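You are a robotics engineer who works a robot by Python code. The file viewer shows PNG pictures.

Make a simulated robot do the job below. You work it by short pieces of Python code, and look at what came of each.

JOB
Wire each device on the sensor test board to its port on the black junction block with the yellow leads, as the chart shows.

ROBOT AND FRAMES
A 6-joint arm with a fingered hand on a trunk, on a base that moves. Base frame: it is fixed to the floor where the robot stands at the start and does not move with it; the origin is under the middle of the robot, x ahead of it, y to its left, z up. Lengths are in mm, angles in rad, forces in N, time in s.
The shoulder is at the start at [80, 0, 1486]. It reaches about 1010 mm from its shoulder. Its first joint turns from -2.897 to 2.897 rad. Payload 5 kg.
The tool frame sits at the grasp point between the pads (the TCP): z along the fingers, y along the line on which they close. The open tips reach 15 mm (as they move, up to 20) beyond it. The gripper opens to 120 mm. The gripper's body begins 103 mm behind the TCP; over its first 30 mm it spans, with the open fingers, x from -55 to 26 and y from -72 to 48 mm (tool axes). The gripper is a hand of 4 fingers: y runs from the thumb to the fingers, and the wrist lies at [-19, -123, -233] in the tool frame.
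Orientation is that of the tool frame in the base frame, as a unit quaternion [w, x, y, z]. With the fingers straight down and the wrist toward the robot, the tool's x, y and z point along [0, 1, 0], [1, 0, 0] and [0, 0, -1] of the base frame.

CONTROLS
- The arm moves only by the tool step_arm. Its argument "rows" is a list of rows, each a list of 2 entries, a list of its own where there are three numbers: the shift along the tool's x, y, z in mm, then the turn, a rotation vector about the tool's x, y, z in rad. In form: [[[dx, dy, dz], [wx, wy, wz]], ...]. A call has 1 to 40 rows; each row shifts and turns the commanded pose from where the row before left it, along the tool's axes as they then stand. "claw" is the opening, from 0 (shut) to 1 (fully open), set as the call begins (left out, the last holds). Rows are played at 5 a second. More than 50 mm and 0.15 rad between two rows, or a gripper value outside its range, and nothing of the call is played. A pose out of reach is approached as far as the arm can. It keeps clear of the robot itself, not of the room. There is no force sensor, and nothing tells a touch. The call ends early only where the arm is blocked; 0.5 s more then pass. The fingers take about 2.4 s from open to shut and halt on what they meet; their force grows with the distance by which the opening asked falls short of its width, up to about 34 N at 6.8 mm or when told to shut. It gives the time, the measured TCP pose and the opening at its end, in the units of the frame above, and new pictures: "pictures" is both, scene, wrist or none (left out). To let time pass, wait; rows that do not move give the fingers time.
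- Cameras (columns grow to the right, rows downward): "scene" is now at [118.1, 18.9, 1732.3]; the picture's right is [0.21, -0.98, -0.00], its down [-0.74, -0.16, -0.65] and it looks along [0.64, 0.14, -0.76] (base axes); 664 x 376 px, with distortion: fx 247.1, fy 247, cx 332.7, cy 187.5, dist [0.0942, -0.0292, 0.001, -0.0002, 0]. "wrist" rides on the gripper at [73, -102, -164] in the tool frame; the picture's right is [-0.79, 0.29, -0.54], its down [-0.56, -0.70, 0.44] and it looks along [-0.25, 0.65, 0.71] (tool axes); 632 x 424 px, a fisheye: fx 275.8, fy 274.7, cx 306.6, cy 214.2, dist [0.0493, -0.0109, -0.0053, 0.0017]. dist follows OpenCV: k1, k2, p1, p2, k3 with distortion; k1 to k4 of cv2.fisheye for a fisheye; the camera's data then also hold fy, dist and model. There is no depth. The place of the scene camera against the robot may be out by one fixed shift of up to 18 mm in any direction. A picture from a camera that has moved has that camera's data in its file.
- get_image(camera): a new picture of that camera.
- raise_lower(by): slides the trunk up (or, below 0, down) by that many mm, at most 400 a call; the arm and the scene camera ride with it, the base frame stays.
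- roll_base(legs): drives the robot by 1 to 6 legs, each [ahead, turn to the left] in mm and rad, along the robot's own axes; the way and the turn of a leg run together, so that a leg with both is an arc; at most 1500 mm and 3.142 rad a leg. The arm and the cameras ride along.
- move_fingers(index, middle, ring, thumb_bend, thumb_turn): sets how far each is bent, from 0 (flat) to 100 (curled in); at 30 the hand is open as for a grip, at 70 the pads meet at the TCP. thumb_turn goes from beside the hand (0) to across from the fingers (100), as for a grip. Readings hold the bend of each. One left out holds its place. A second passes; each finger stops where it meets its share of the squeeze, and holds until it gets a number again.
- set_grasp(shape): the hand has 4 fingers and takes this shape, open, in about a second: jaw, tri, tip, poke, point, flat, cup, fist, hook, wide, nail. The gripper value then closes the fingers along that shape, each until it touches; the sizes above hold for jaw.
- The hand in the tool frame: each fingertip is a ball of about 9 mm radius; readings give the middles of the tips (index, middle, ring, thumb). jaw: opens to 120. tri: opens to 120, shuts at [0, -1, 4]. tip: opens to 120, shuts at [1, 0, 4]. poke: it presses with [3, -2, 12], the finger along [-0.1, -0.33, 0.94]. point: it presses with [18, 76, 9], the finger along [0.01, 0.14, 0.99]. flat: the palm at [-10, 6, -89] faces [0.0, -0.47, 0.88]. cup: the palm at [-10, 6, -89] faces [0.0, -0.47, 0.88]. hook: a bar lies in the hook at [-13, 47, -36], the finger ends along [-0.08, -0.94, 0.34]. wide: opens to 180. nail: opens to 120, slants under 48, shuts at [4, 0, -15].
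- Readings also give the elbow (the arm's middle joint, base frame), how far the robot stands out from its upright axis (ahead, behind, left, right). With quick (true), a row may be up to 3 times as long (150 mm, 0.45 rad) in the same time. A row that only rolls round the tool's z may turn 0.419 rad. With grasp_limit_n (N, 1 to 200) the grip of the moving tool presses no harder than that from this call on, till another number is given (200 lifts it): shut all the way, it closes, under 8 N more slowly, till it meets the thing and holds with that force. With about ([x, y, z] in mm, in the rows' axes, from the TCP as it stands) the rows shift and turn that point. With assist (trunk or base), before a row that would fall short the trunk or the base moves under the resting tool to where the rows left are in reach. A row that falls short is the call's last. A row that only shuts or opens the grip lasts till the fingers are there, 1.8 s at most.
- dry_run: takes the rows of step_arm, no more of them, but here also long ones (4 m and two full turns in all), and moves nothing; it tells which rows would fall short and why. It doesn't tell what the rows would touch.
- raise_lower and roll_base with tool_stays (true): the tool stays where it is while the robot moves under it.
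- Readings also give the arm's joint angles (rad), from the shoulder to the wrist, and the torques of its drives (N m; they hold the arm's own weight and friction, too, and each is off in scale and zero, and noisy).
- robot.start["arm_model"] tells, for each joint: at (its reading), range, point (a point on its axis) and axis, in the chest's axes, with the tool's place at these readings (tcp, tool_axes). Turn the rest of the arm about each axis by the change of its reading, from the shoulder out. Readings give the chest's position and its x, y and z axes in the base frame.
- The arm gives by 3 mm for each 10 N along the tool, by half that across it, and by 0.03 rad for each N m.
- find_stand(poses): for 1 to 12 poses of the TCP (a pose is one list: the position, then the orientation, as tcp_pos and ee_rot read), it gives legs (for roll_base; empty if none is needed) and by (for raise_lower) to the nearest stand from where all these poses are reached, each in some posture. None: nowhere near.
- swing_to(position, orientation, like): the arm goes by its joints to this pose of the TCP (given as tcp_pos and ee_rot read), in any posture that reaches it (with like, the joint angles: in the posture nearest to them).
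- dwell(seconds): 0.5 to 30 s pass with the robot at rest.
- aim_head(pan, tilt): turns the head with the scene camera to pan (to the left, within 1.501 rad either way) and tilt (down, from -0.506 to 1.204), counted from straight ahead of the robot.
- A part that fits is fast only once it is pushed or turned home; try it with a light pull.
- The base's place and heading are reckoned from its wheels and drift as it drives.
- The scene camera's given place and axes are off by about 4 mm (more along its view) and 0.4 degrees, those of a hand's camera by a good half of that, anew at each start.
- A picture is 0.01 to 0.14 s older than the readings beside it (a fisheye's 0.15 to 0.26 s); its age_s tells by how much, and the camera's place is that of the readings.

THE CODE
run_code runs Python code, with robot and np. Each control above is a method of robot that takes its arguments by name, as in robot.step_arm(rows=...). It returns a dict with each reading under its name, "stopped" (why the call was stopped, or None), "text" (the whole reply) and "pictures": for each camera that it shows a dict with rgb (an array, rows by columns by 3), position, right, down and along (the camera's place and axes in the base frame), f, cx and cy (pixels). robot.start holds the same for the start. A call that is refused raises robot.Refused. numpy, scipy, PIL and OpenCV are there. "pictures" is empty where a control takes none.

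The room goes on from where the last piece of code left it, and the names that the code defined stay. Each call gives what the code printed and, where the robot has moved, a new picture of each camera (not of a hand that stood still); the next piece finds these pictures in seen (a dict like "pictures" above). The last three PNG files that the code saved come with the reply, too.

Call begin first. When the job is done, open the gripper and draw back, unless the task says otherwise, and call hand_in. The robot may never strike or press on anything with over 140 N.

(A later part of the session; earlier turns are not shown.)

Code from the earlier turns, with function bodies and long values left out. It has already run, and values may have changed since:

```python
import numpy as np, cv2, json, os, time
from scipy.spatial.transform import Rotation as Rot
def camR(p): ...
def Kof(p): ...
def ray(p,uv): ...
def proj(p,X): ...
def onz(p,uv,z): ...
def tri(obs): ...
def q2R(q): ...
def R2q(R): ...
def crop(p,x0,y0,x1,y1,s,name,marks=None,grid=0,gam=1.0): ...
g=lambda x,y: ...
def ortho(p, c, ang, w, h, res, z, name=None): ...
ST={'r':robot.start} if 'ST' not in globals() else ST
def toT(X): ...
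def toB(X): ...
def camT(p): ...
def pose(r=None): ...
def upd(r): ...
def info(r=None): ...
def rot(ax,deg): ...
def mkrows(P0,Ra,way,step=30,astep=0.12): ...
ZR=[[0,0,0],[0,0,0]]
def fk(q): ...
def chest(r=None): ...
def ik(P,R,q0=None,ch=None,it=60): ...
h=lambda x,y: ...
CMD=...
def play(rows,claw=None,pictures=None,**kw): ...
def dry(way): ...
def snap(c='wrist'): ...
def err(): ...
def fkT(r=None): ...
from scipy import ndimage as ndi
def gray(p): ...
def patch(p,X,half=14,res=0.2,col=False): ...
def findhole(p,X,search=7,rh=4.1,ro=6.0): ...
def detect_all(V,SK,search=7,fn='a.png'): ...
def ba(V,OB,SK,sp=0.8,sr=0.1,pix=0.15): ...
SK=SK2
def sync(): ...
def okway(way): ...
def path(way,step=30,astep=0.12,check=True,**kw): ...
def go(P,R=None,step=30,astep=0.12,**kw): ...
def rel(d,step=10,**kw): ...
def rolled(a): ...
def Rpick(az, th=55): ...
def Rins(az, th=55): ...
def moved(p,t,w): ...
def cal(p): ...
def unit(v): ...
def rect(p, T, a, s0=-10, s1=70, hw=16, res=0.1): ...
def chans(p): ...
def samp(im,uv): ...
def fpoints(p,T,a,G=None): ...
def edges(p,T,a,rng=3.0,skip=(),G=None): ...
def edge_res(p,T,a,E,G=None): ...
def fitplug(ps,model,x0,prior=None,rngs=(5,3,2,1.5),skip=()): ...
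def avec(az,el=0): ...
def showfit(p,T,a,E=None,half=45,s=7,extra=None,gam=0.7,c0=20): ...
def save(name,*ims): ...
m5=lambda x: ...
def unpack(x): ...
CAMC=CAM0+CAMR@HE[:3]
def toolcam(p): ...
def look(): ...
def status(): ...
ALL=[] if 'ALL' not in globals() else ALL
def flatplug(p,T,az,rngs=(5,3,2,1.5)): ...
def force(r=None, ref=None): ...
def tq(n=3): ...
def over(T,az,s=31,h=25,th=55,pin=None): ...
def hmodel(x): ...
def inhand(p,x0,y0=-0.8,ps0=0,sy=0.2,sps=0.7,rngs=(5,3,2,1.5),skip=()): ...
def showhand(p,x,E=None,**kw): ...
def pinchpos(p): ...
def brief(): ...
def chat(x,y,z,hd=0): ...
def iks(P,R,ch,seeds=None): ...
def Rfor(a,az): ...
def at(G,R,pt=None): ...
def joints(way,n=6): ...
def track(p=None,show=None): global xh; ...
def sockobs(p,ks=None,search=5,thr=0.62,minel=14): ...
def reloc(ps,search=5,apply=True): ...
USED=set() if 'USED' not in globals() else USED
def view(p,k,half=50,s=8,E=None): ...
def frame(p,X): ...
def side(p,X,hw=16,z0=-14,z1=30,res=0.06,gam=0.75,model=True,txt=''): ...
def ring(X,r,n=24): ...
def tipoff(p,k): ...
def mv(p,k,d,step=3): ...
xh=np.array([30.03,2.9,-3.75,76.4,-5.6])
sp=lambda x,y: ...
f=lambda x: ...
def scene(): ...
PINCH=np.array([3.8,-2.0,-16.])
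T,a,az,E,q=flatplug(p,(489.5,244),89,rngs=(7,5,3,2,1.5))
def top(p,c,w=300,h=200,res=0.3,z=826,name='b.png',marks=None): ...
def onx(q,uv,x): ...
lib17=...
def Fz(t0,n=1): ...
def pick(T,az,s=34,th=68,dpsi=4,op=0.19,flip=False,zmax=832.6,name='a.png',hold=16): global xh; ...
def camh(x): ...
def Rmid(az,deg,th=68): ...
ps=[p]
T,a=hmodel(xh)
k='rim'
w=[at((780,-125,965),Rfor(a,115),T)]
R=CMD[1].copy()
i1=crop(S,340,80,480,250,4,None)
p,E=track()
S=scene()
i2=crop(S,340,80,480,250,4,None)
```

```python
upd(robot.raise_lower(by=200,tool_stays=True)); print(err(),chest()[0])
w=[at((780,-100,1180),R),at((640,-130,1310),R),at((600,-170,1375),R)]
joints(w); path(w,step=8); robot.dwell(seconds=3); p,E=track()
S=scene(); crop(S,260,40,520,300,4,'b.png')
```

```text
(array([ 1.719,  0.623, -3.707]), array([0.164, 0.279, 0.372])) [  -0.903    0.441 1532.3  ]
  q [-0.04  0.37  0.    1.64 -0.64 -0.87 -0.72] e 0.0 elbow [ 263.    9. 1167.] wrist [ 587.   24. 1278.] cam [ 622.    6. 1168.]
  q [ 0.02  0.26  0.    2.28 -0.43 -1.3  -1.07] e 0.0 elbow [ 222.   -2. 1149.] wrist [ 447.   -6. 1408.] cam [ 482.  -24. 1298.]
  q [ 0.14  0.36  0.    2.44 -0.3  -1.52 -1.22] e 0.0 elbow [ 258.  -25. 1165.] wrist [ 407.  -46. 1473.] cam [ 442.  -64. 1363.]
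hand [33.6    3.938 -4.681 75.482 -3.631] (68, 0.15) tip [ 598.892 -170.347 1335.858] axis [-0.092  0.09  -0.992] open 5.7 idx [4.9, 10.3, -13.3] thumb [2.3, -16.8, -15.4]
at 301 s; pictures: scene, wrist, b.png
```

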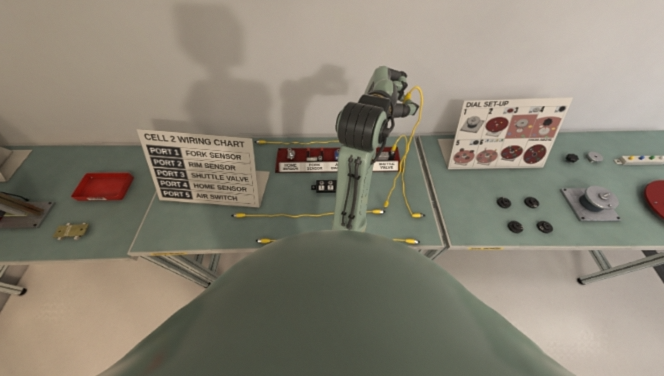

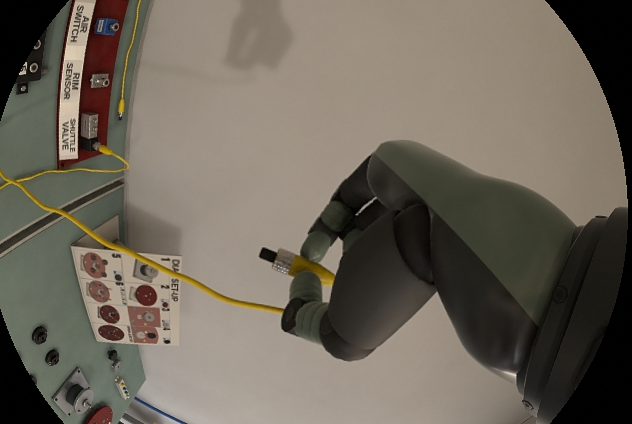

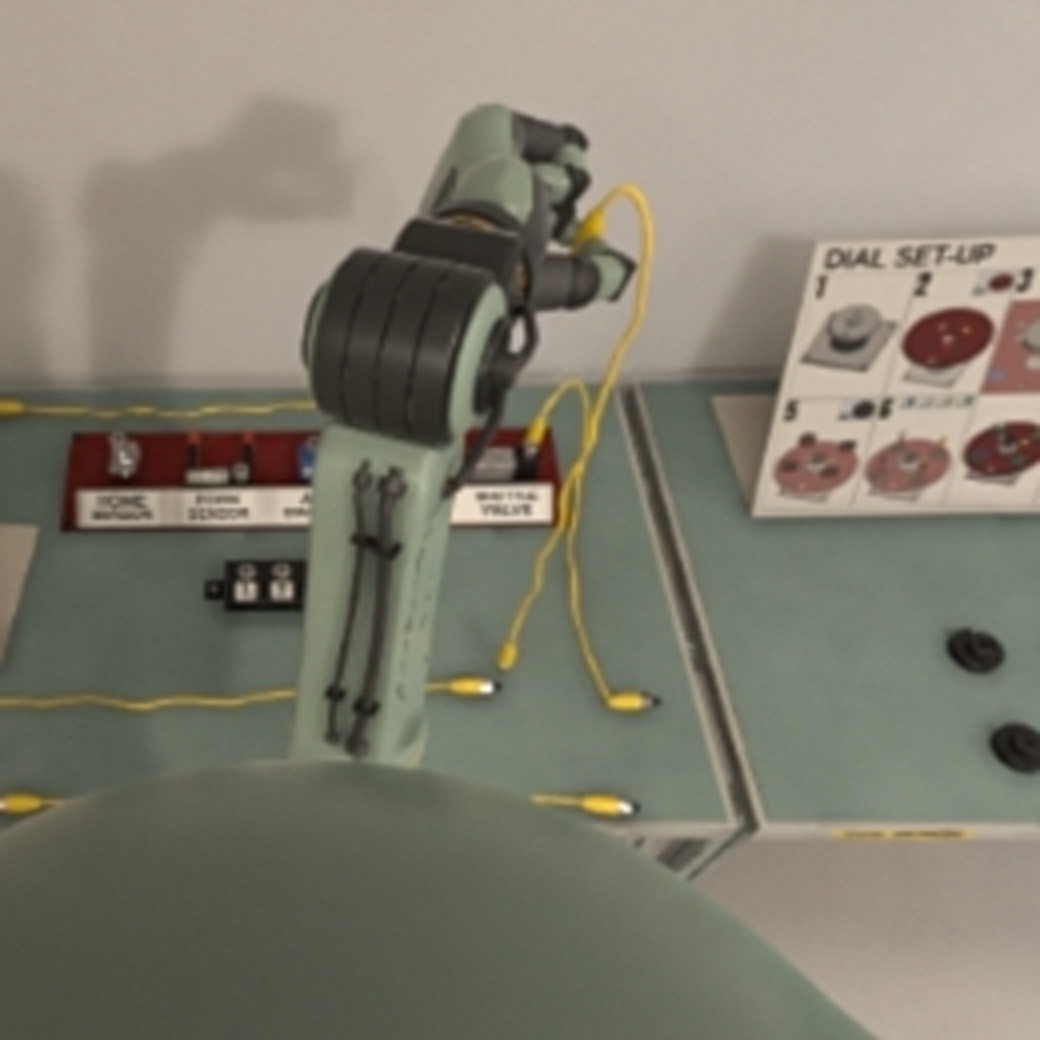

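```python
S1=S
upd(robot.raise_lower(by=-150,tool_stays=True)); robot.dwell(seconds=2); S2=scene(); print(err())
for z in (830,850,870,890): print(onz(S1,(386.4,205.5),z))
crop(S2,340,160,460,280,8,'b.png',grid=10)
```

```text
(array([ 3.335,  1.798, -5.077]), array([ 0.08 ,  0.316, -0.167]))
[ 604.744 -228.981  830.   ]
[ 593.888 -224.072  850.   ]
[ 583.031 -219.163  870.   ]
[ 572.174 -214.254  890.   ]
at 306 s; pictures: scene, wrist, b.png
```

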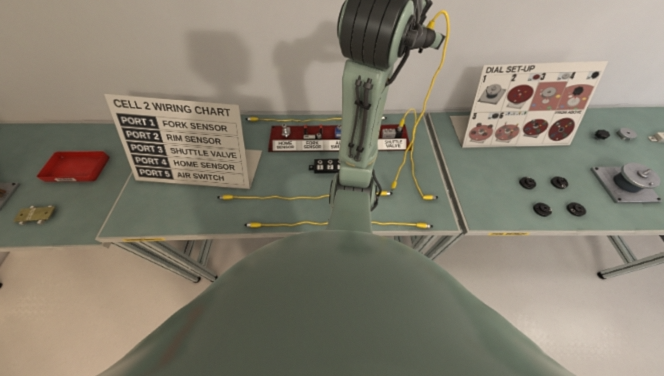

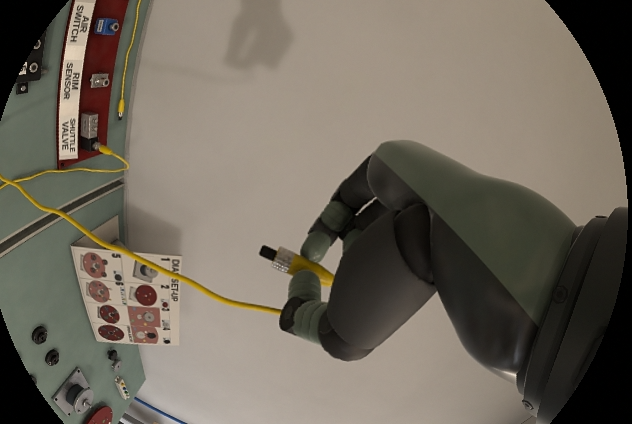

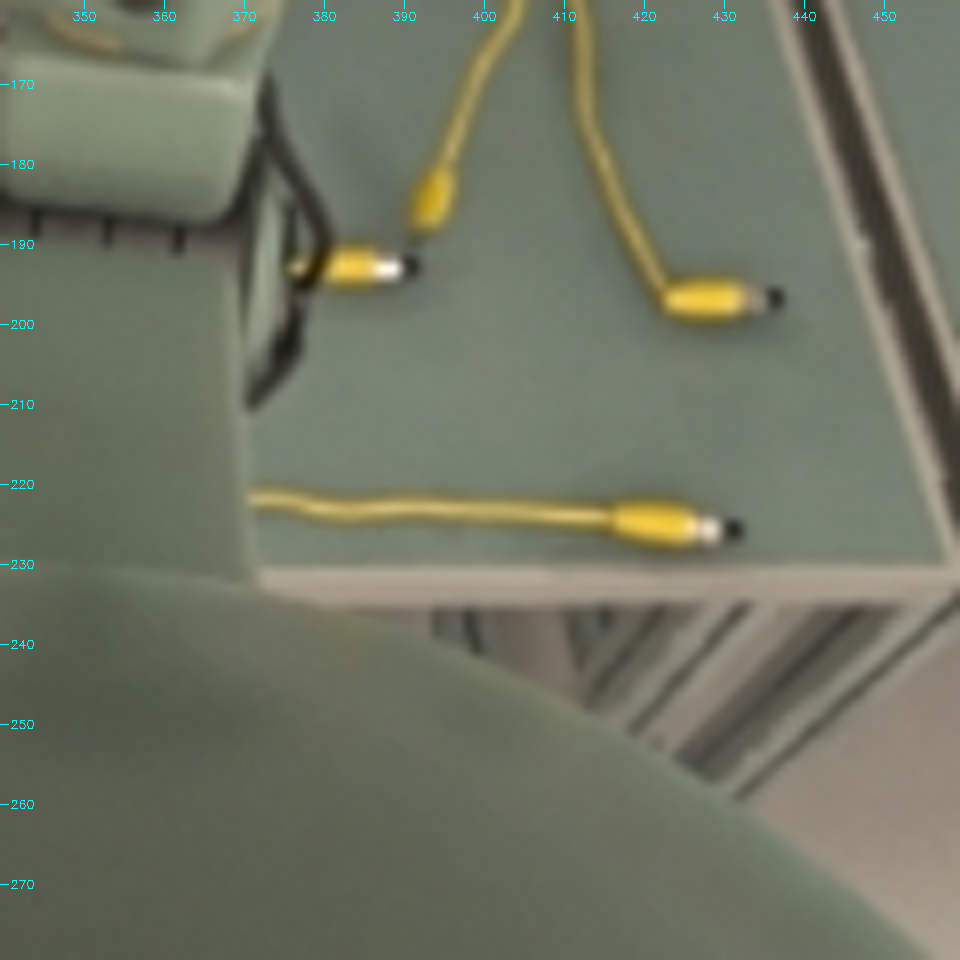

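```python
X,e=tri([(S1,(386.5,203.6)),(S2,(393.3,184.5))]); print(X,e)
tipw=p['P']+p['R']@hmodel(xh)[0]; off=X-[0,0,37]-tipw; print('hanging tip from held tip',off)
upd(robot.raise_lower(by=100,tool_stays=True))
def hang(G): return at(np.array(G,float)-off,R,T)
w=[hang((525,-222,850))]; joints(w); path(w,step=6); robot.dwell(seconds=2)
S=scene(); crop(S,340,160,460,280,8,'b.png',grid=10,marks=[proj(S,(525,-222,887))])
```

```text
[ 609.079 -227.36   839.609] [0.2, 0.23]
hanging tip from held tip [  10.187  -57.013 -533.249]
  q [ 0.16  0.62  0.    2.57 -0.31 -2.01 -1.38] e 0.186 elbow [ 341.  -41. 1171.] wrist [ 366.  -45. 1512.] cam [ 359.  -56. 1406.]
DRY: would fall short: row 1 (row 1: joint 3 at its end (1 is at the shoulder); short by 49.0 mm and 0.0 rad; no clear posture reaches the last pose from here; it does with the base -100.0 mm ahead and 0.0 to the left; it does with the tool turned by [-0.07, 0.07, -0.244] rad about the base axes; with assist the robot looks for a place from which the rows are in reach)
fingertips at the last pose, as n
Traceback (most recent call last):
  File "code59", line 6, in <module>
    w=[hang((525,-222,850))]; joints(w); path(w,step=6); robot.dwell(seconds=2)
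                                         ~~~~^^^^^^^^^^
RuntimeError: not in reach
at 308 s; pictures: scene, wrist
```

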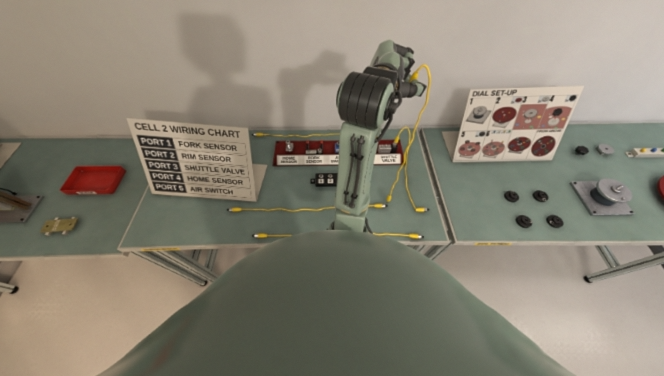

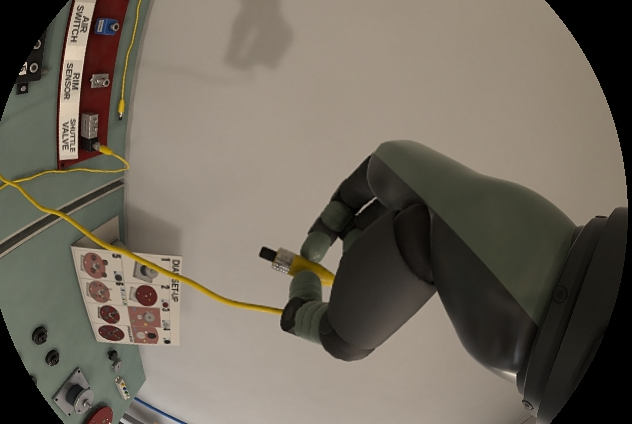

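```python
rel([0,0,35],step=6); upd(robot.raise_lower(by=70,tool_stays=True))
R2=Rfor(a,82)
w=[at((560,-160,1370),rot('z',-18)@R,T),at((500,-160,1365),R2,T)]; joints(w); path(w,step=5,astep=0.03); robot.dwell(seconds=3); p,E=track()
S=scene(); crop(S,340,160,460,280,8,'b.png',grid=10,marks=[proj(S,(510,-217,870))])
```

```text
q [-0.06  0.4   0.    2.42 -0.78 -1.62 -1.08] e 0.0 elbow [ 271.   11. 1192.] wrist [ 417.   20. 1502.] cam [ 445.   -8. 1392.]
  q [-0.15  0.38  0.    2.43 -1.11 -1.71 -1.01] e 0.001 elbow [ 261.   28. 1189.] wrist [ 408.   51. 1497.] cam [ 429.   17. 1387.]
hand [33.901  3.896 -4.584 77.5   -2.37 ] (65, 0.2) tip [ 504.441 -157.543 1360.255] axis [-0.003  0.152 -0.988] open 5.6 idx [4.9, 10.3, -13.3] thumb [2.9, -16.6, -17.3]
at 320 s; pictures: scene, wrist, b.png
```

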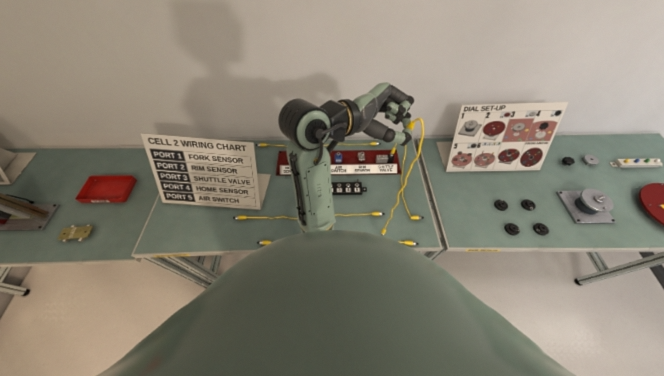

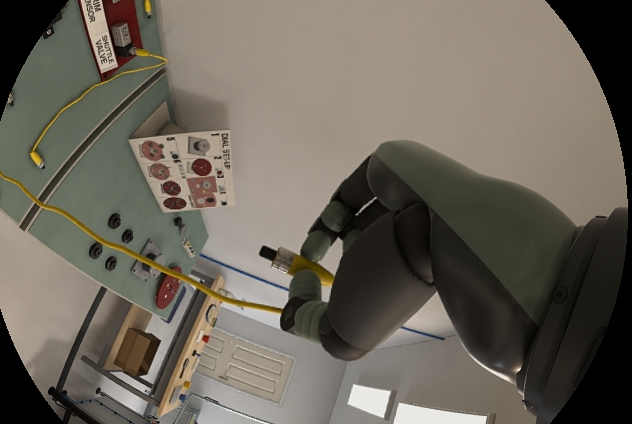

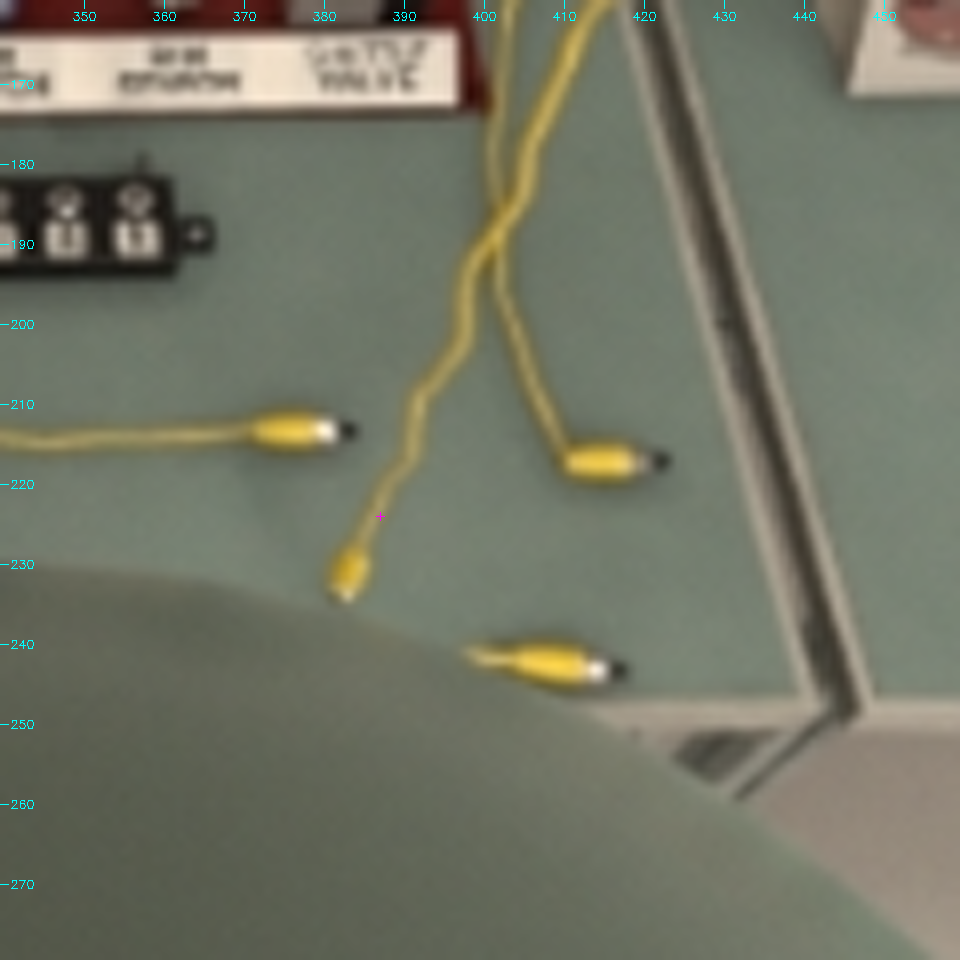

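```python
Ra=lambda az:Rfor(a,az)
w=[at((528,-165,1355),Ra(85),T),at((545,-178,1325),Ra(88),T),at((620,-228,1275),Ra(95),T)]; joints(w); path(w,step=6,astep=0.03); robot.dwell(seconds=1)
S=scene(); i1=crop(S,340,130,460,270,5,None)
w=[at((680,-232,1215),Ra(102),T),at((755,-215,1125),Ra(108),T)]; joints(w); path(w,step=7,astep=0.03)
upd(robot.raise_lower(by=-210,tool_stays=True)); print(err())
S=scene(); i2=crop(S,340,110,460,250,5,None); save('a.png',i1,i2); p,E=track()
```

```text
q [-0.12  0.37  0.    2.38 -1.03 -1.66 -0.97] e 0.0 elbow [ 260.   21. 1188.] wrist [ 425.   40. 1487.] cam [ 448.    8. 1377.]
  q [-0.06  0.3   0.    2.34 -0.93 -1.56 -0.91] e 0.0 elbow [ 236.    9. 1176.] wrist [ 432.   22. 1457.] cam [ 456.  -10. 1347.]
  q [ 0.11  0.3   0.    2.13 -0.69 -1.29 -0.87] e 0.0 elbow [ 233.  -17. 1175.] wrist [ 483.  -44. 1407.] cam [ 511.  -72. 1297.]
  q [ 0.15  0.29  0.    1.92 -0.6  -1.05 -0.84] e 0.0 elbow [ 230.  -23. 1174.] wrist [ 522.  -66. 1347.] cam [ 553.  -90. 1237.]
  q [ 0.13  0.34  0.    1.56 -0.65 -0.75 -0.69] e 0.0 elbow [ 249.  -23. 1182.] wrist [ 580.  -66. 1257.] cam [ 613.  -87. 1147.]
(array([ 2.37 , -0.543, -5.307]), array([0.014, 0.176, 0.13 ]))
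hand [34.036  4.435 -4.567 78.069 -1.681] (67, 0.18) tip [ 755.813 -212.732 1118.92 ] axis [-0.061  0.151 -0.987] open 5.4 idx [4.9, 10.3, -13.3] thumb [2.5, -17.2, -16.6]
at 339 s; pictures: scene, wrist, a.png
```

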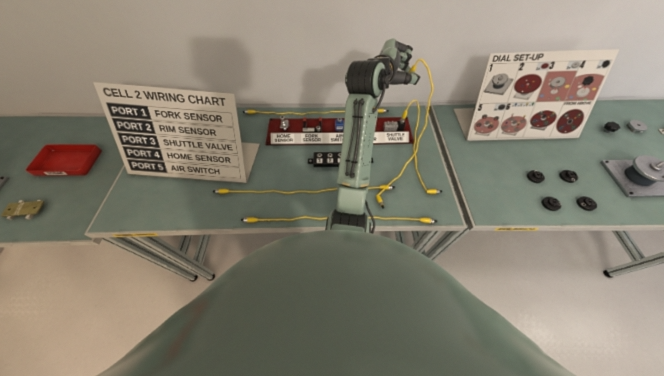

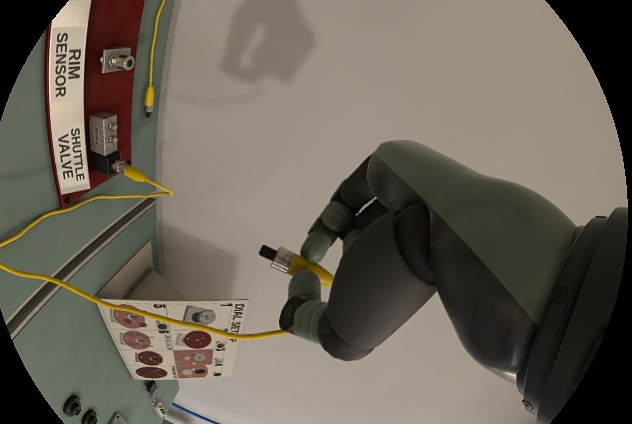

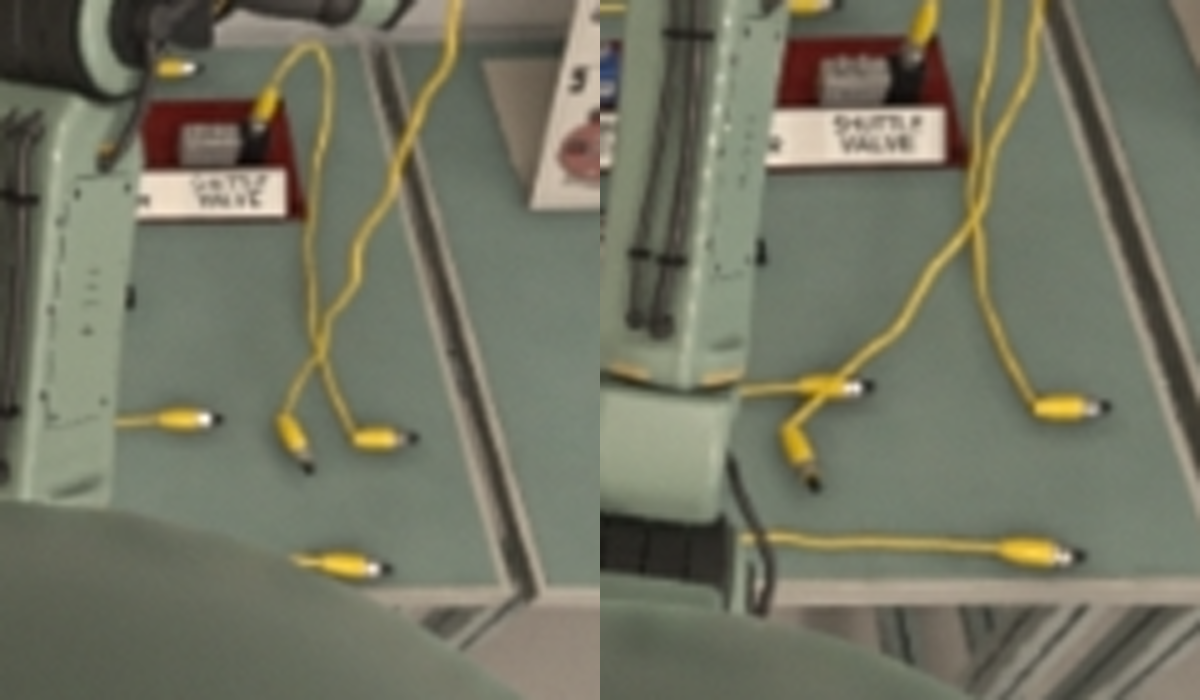

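```python
ps=ps[:2]+[q_ for q_ in ps[2:]]+[p]
T,a=hmodel(xh)
go(*at((830,-175,1030),Rfor(a,112),T),step=8,astep=0.03); p,E=track(); ps.append(p)
go(*at(SK[k]+[0,0,75],Rfor(a,118),T),step=8,astep=0.03); p,E=track(); ps.append(p)
for p_ in ps: print({k_:(round(v[1],2),v[2][:2].round(1).tolist()) for k_,v in sockobs(p_,[n for n in SK if n not in USED],search=6).items()})
reloc(ps,search=6)
S=scene(); crop(S,300,70,480,250,5,'b.png')
```

```text
hand [33.548  6.25  -3.547 79.616 -3.968] (64, 0.19) tip [ 828.096 -177.2   1022.267] axis [-0.057  0.009 -0.998] open 5.3 idx [4.9, 10.3, -13.3] thumb [2.5, -17.2, -16.6]
hand [33.502  6.529 -3.366 79.735 -4.102] (65, 0.16) tip [ 868.998 -139.53   959.143] axis [-0.058  0.001 -0.998] open 5.3 idx [4.9, 10.3, -13.3] thumb [2.5, -17.2, -16.6]
{'p1': (0.9, [-3.0, 0.6]), 'p2': (0.92, [-3.0, 0.8]), 'p3': (0.92, [-2.6, 0.8]), 'p4': (0.9, [-2.6, 0.8]), 'p5': (0.83, [-2.6, 1.0])}
{'p3': (0.91, [-2.2, 1.2]), 'p4': (1.25, [-2.4, 1.0]), 'p5': (0.97, [-2.2, 0.6])}
{'air': (0.82, [-2.6, 1.0]), 'rim': (0.66, [-2.4, 1.2])}
{'fork': (0.94, [-3.2, 0.6]), 'air': (0.95, [-3.0, 0.4]), 'rim': (0.82, [-2.6, 0.2])}
{'rim': (0.97, [-0.8, 1.0])}
{'rim': (0.85, [-5.8, 1.4])}
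{}
reloc [-2.781  0.828  0.044  0.105] [['p1', 'p2', 'p3', 'p4', 'p5'], ['p3', 'p4', 'p5'], ['air', 'rim'], ['fork', 'air', 'rim'], ['rim'], ['rim']] res 0.28
at 346 s; pictures: scene, wrist, b.png
```

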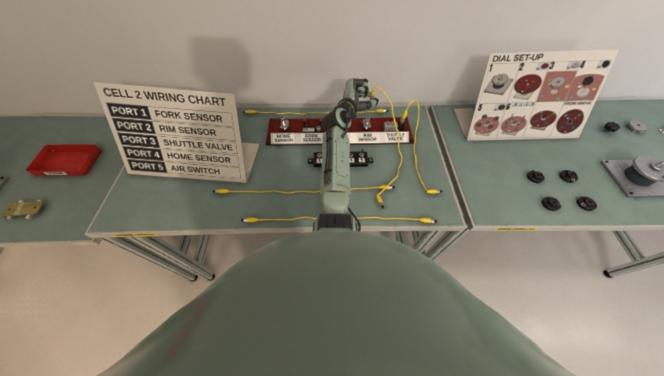

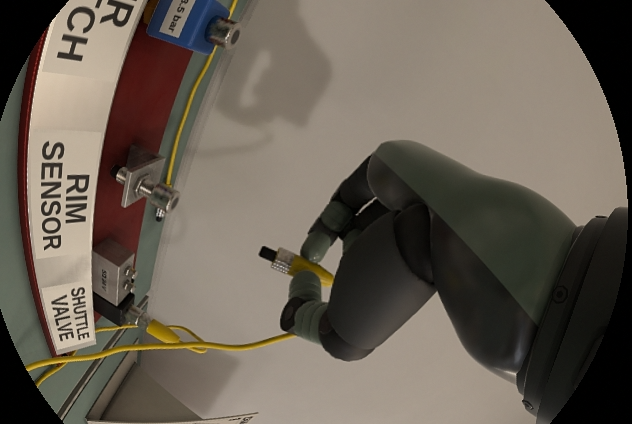

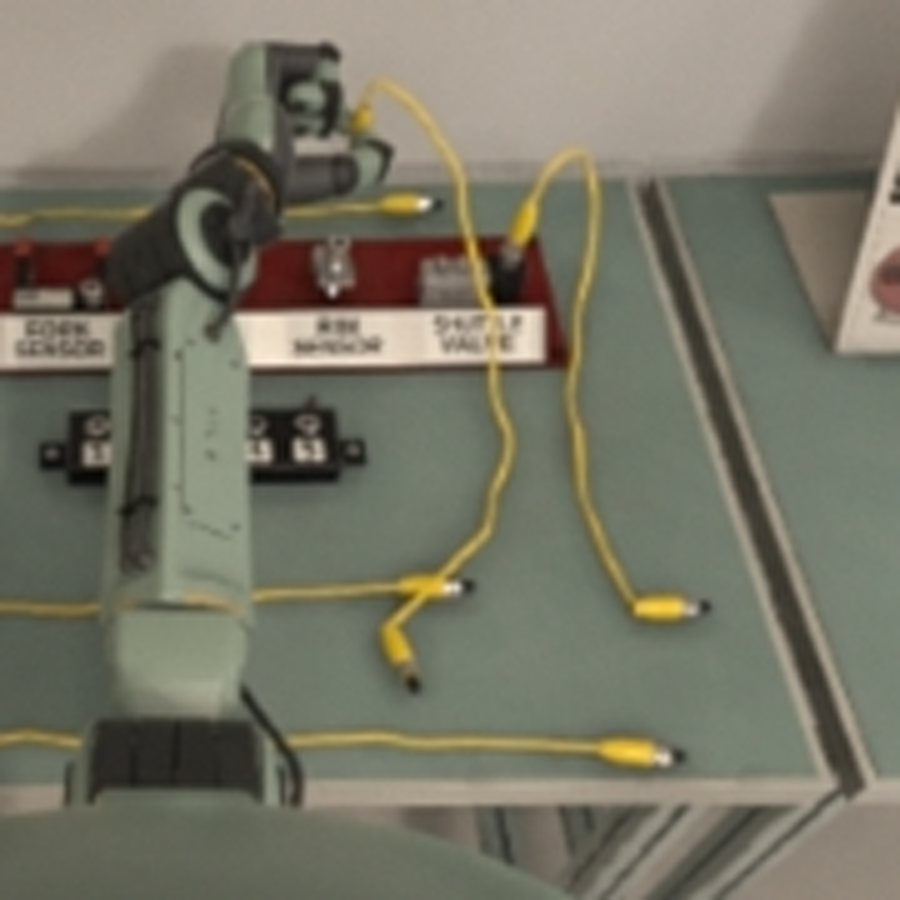

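```python
lib18 = r'''
def track(p=None,show=None,quiet=False):
    global xh
    p=p or look(); ft=ST['r']['fingertips']; y0=(ft[0][1]+ft[3][1])/2-1.1
    xh,E,q=inhand(p,xh,y0=y0,sy=1.0,ps0=-3,sps=10); T,a=hmodel(xh)
    if not quiet: print('hand',xh,q,'tip',p['P']+p['R']@T,'axis',p['R']@a,'camh %.0f'%camh(xh),brief())
    if show: save(show,showhand(p,xh,E,half=60,s=6))
    return p,E
def approach(k,az,hs=(30,14,6),name='a.png',a=None):
    ims=[]; offs=[]
    p,E=track(quiet=True); T,a0=hmodel(xh); a=a0 if a is None else a
    dR=Rfor(a,az)@p['R'].T; Rn=dR@CMD[1]
    go(*at(CMD[0]+CMD[1]@T,Rn,T),step=6,astep=0.03,check=False); p,E=track(quiet=True)
    for h in hs:
        o,t=tipoff(p,k); mv(p,k,[-o[0],-o[1],0],4); mv(p,k,[0,0,h-o[2]],5); p,E=track(); print('   off',*tipoff(p,k))
        ims.append(side(p,SK[k],z0=-12,z1=max(34,h+16),res=0.07 if h<=18 else 0.07*(h+28)/46,hw=14)[:657])
    H=min(i.shape[0] for i in ims); save(name,*[i[-H:] for i in ims]); return p
'''
open('lib18.py','w').write(lib18); exec(lib18)
p,E=track(show='b.png'); p=approach(k,118)
```

```text
hand [33.696  4.755 -4.516 78.325 -3.02 ] (64, 0.13) tip [ 868.086 -138.94   959.052] axis [-0.03  -0.012 -0.999] camh -8 open 5.3 idx [4.9, 10.3, -13.3] thumb [2.5, -17.2, -16.6]
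hand [33.723  4.799 -4.517 78.631 -3.402] (64, 0.15) tip [ 865.957 -135.138  920.897] axis [-0.005 -0.001 -1.   ] camh -9 open 5.3 idx [4.9, 10.3, -13.3] thumb [2.5, -17.2, -16.6]
   off [-1.87   0.744 30.275] [-0.218  0.177]
hand [33.727  4.79  -4.535 78.608 -3.484] (64, 0.15) tip [ 869.428 -135.435  905.841] axis [-0.006 -0.001 -1.   ] camh -9 open 5.3 idx [4.9, 10.3, -13.3] thumb [2.5, -17.2, -16.6]
   off [ 1.225 -0.85  15.22 ] [-0.272  0.222]
hand [33.698  4.801 -4.493 78.167 -3.452] (64, 0.19) tip [ 866.396 -135.918  896.862] axis [-0.003 -0.009 -1.   ] camh -8 open 5.3 idx [4.9, 10.3, -13.3] thumb [2.5, -17.2, -16.6]
   off [-1.087  1.173  6.241] [0.158 0.538]
at 352 s; pictures: scene, wrist, b.png, a.png
```

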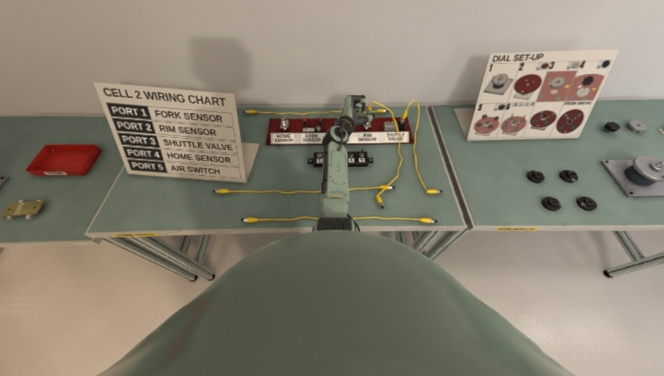

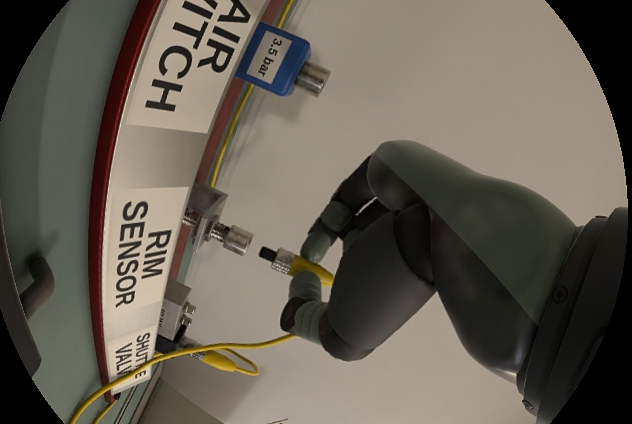

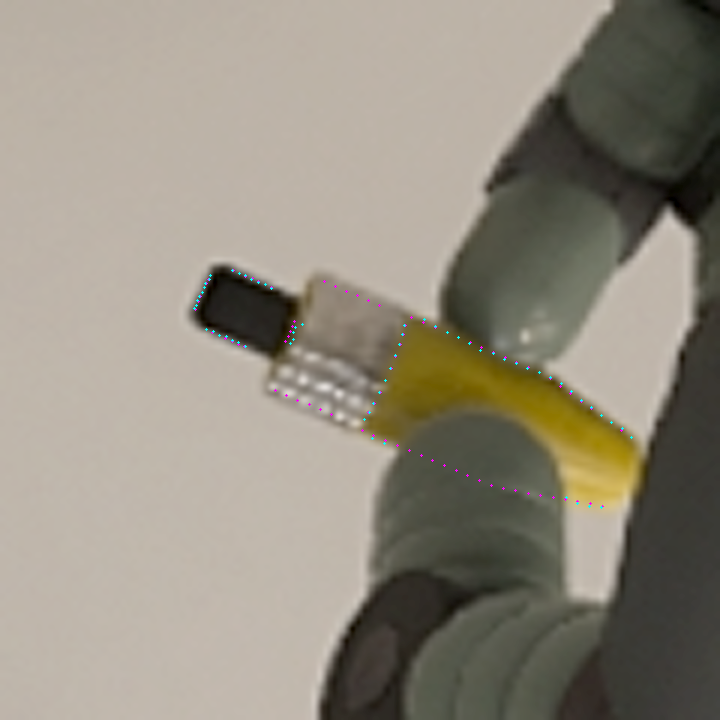

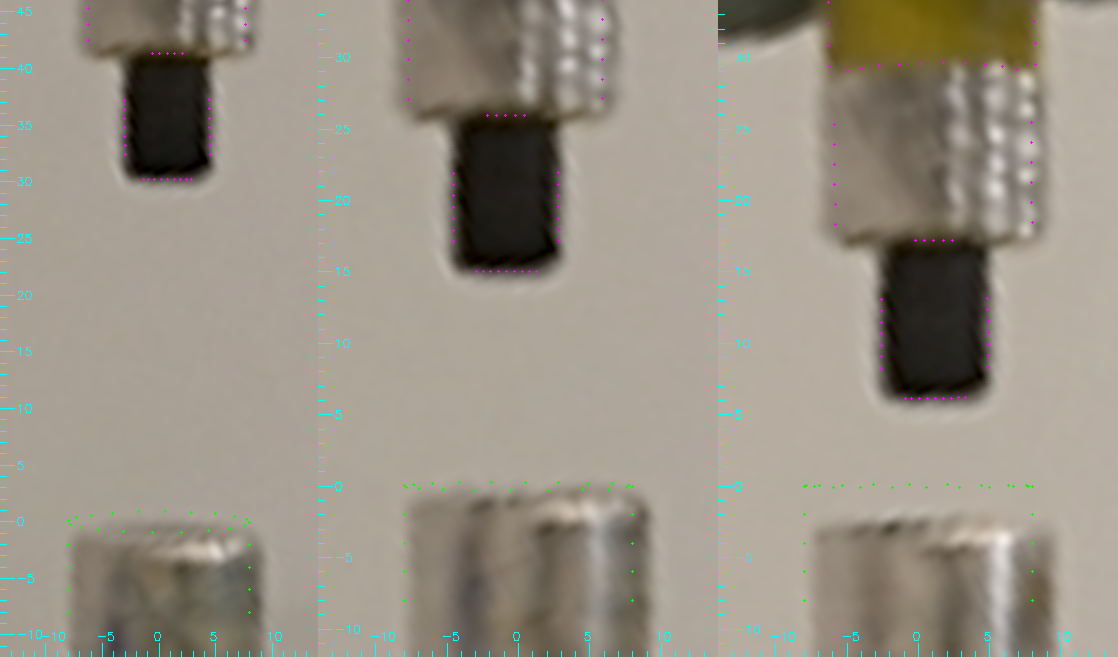

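```python
lib19 = r'''
def gap(p):
    # length of black pin that shows on its axis
    T,a=hmodel(xh); q=toolcam(p); s=np.arange(-3,20,0.1); v=unit(q['position']-T); e=unit(v-(v@a)*a); n=np.cross(a,e)
    best=0
    L=np.mean([samp(chans(p)['L'],proj(q,T-s[:,None]*a+3.5*e+w*n)) for w in (-1,0,1)],0)
    lab,m=ndi.label(L<32)
    return max([np.sum(lab==i)*0.1 for i in range(1,m+1)]+[0])
def push(k,t0,n=26,dz=1.3,Fmax=17.5,stop_gap=None,name='a.png'):
    fr=[]; done=False; closed=0
    for i in range(n):
        mv(ALL[-1],k,[0,0,-dz]); F=force(ref=t0); p=look(); er,el=frame(p,SK[k]); g=gap(p); o=tipoff(p,k)[0]
        print(i,o.round(1),'F',np.array([F@er,F@el,F[2]]).round(1),'gap %.1f'%g,ST['r']['opening'])
        fr.append(side(p,SK[k],hw=11,z0=-8,z1=26,res=0.08,model=None,txt='%d F%.0f'%(i,F[2])))
        if stop_gap and g<stop_gap and F[2]>1.5: break
        if g>9.3 and F[2]>5: print('NOT ENTERING'); break
        if g<1.3 and o[2]<-9: closed+=1
        if closed>=2 and F[2]>9: done=True; break
        if F[2]>Fmax or ST['r']['opening']<3: break
    idx=np.unique(np.linspace(0,len(fr)-1,7).round().astype(int)); save(name,*[fr[i] for i in idx]); return done
def tug(k,t0,name='b.png'):
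    fr=[]
    F=force(ref=t0)
    for i in range(12):
        mv(ALL[-1],k,[0,0,float(np.clip((F[2]+2)/2.6,1.2,4))]); F=force(ref=t0); p=look(); g=gap(p); print('tug F %.1f gap %.1f'%(F[2],g),tipoff(p,k)[0].round(1))
        if F[2]<-2.5 or g>3: break
    im=side(p,SK[k],hw=14,z0=-12,z1=34,res=0.08,model=None,txt='F%.1f'%F[2]); mv(p,k,[0,0,F[2]/2.2 if F[2]<0 else 0])
    save(name,im); return F[2]<-2.5 and g<2
def leave(k,op=0.24,name='c.png',back=(15,30,40),up=(8,25,80)):
    USED.add(k); play([ZR]*3,claw=op); u=CMD[1][:,2].copy(); u[2]=0; u=unit(u); ims=[]
    for b,h,st in zip(back,up,(5,8,20)):
        rel(-b*u+[0,0,h],step=st); ims.append(side(look(),SK[k],hw=25,z0=-15,z1=50,res=0.11,model=None))
    save(name,*ims)
'''
open('lib19.py','w').write(lib19); exec(lib19)
mv(p,k,[0.8,0,-5.5]); t0=tq(4); p=look(); print(gap(p)); ok=push(k,t0); print(ok)
```

```text
10.600000000000001
0 [ 0.9  1.2 -0.8] F [ 0.3 -0.2  0.1] gap 10.5 5.3
1 [ 1.4  0.1 -0.8] F [ 0.4 -0.3  1. ] gap 9.4 5.3
2 [ 1.5  0.6 -2.8] F [ 1.7 -1.5  2.5] gap 8.1 5.4
3 [ 1.1  1.6 -4. ] F [ 2.1 -0.7  3.2] gap 7.9 5.5
4 [ 1.2  1.6 -4. ] F [ 0.6 -0.8  3.4] gap 7.8 5.5
5 [ 1.8 -0.3 -4.6] F [ 1.5 -1.   3.4] gap 8.0 5.5
6 [ 1.4  0.7 -4.8] F [ 3.2 -2.   4.5] gap 6.1 5.4
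7 [ 0.4  0.2 -6.2] F [ 1.6 -1.7  5.9] gap 5.4 5.4
8 [ 0.5  0.6 -6.2] F [ 3.4 -1.1  5.6] gap 5.2 5.1
9 [ 0.7 -0.3 -7.5] F [ 3.  -1.1  7.2] gap 5.5 5.1
10 [ 0.5 -0.2 -8.1] F [ 2.5 -1.7  8. ] gap 5.4 5.1
11 [ 0.5 -0.5 -8.9] F [-1.2 -0.1 10.7] gap 4.1 5.2
12 [  0.8  -0.2 -10.1] F [ 2.  -0.9  9.8] gap 4.0 5.2
13 [  1.6   0.2 -11.6] F [-0.5 -0.6 10.4] gap 4.0 5.6
14 [  0.8   0.7 -13.1] F [ 1.8 -1.   8.4] gap 3.9 5.6
15 [  1.1   0.7 -14.5] F [ 1.8 -0.5  7.9] gap 2.0 5.1
16 [  0.7   0.2 -16.1] F [ 1.1 -0.5  9. ] gap 1.2 5.1
17 [  0.7   0.3 -15.9] F [ 1.1  0.2 10.1] gap 0.0 5.1
True
at 364 s; pictures: scene, wrist, a.png
```

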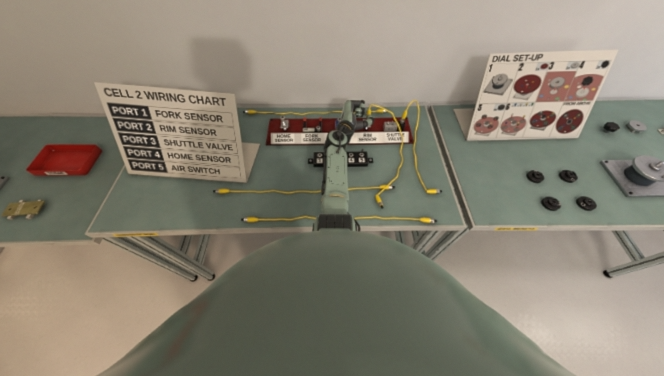

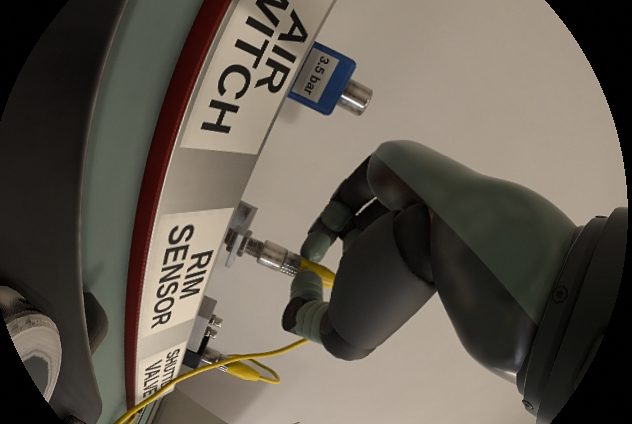

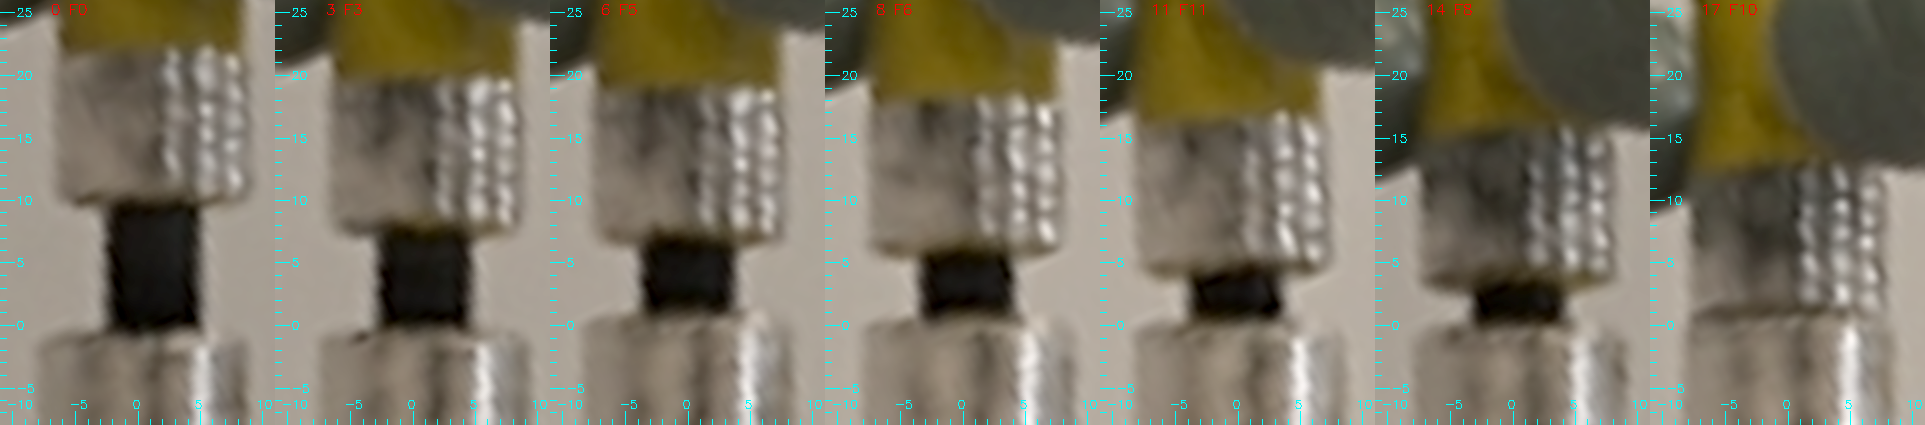

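```python
ok=tug(k,t0); print(ok)
```

```text
tug F 4.9 gap 0.0 [ -0.7   0.3 -16.2]
tug F 0.7 gap 0.0 [ -0.1   0.2 -15.7]
tug F -0.9 gap 0.0 [  1.2   1.6 -14.3]
tug F -2.8 gap 0.0 [  1.2   1.9 -14. ]
True
at 367 s; pictures: scene, wrist, b.png
```

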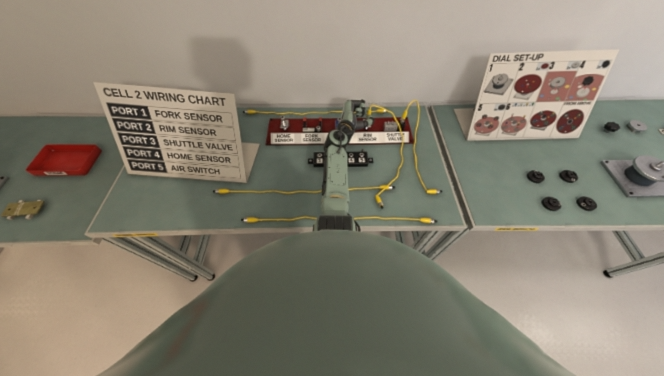

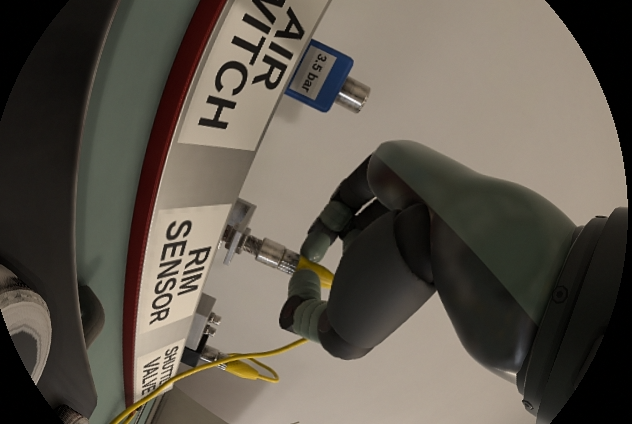

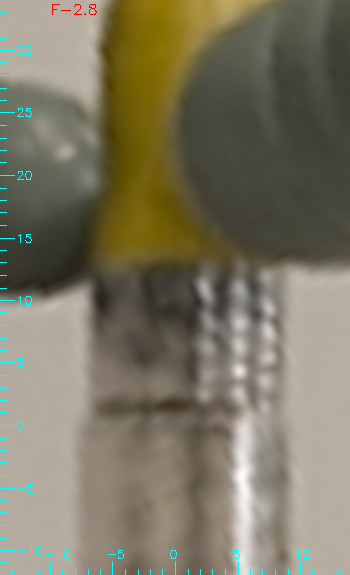

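```python
leave(k)
path([at((760,60,1080),Rmid(105,80)),at((640,230,1150),Rmid(100,45))],step=25,astep=0.1)
S=scene(); _=top(S,(720,20),w=1000,h=680,res=0.8)
```

```text
at 376 s; pictures: scene, wrist, c.png, b.png
```

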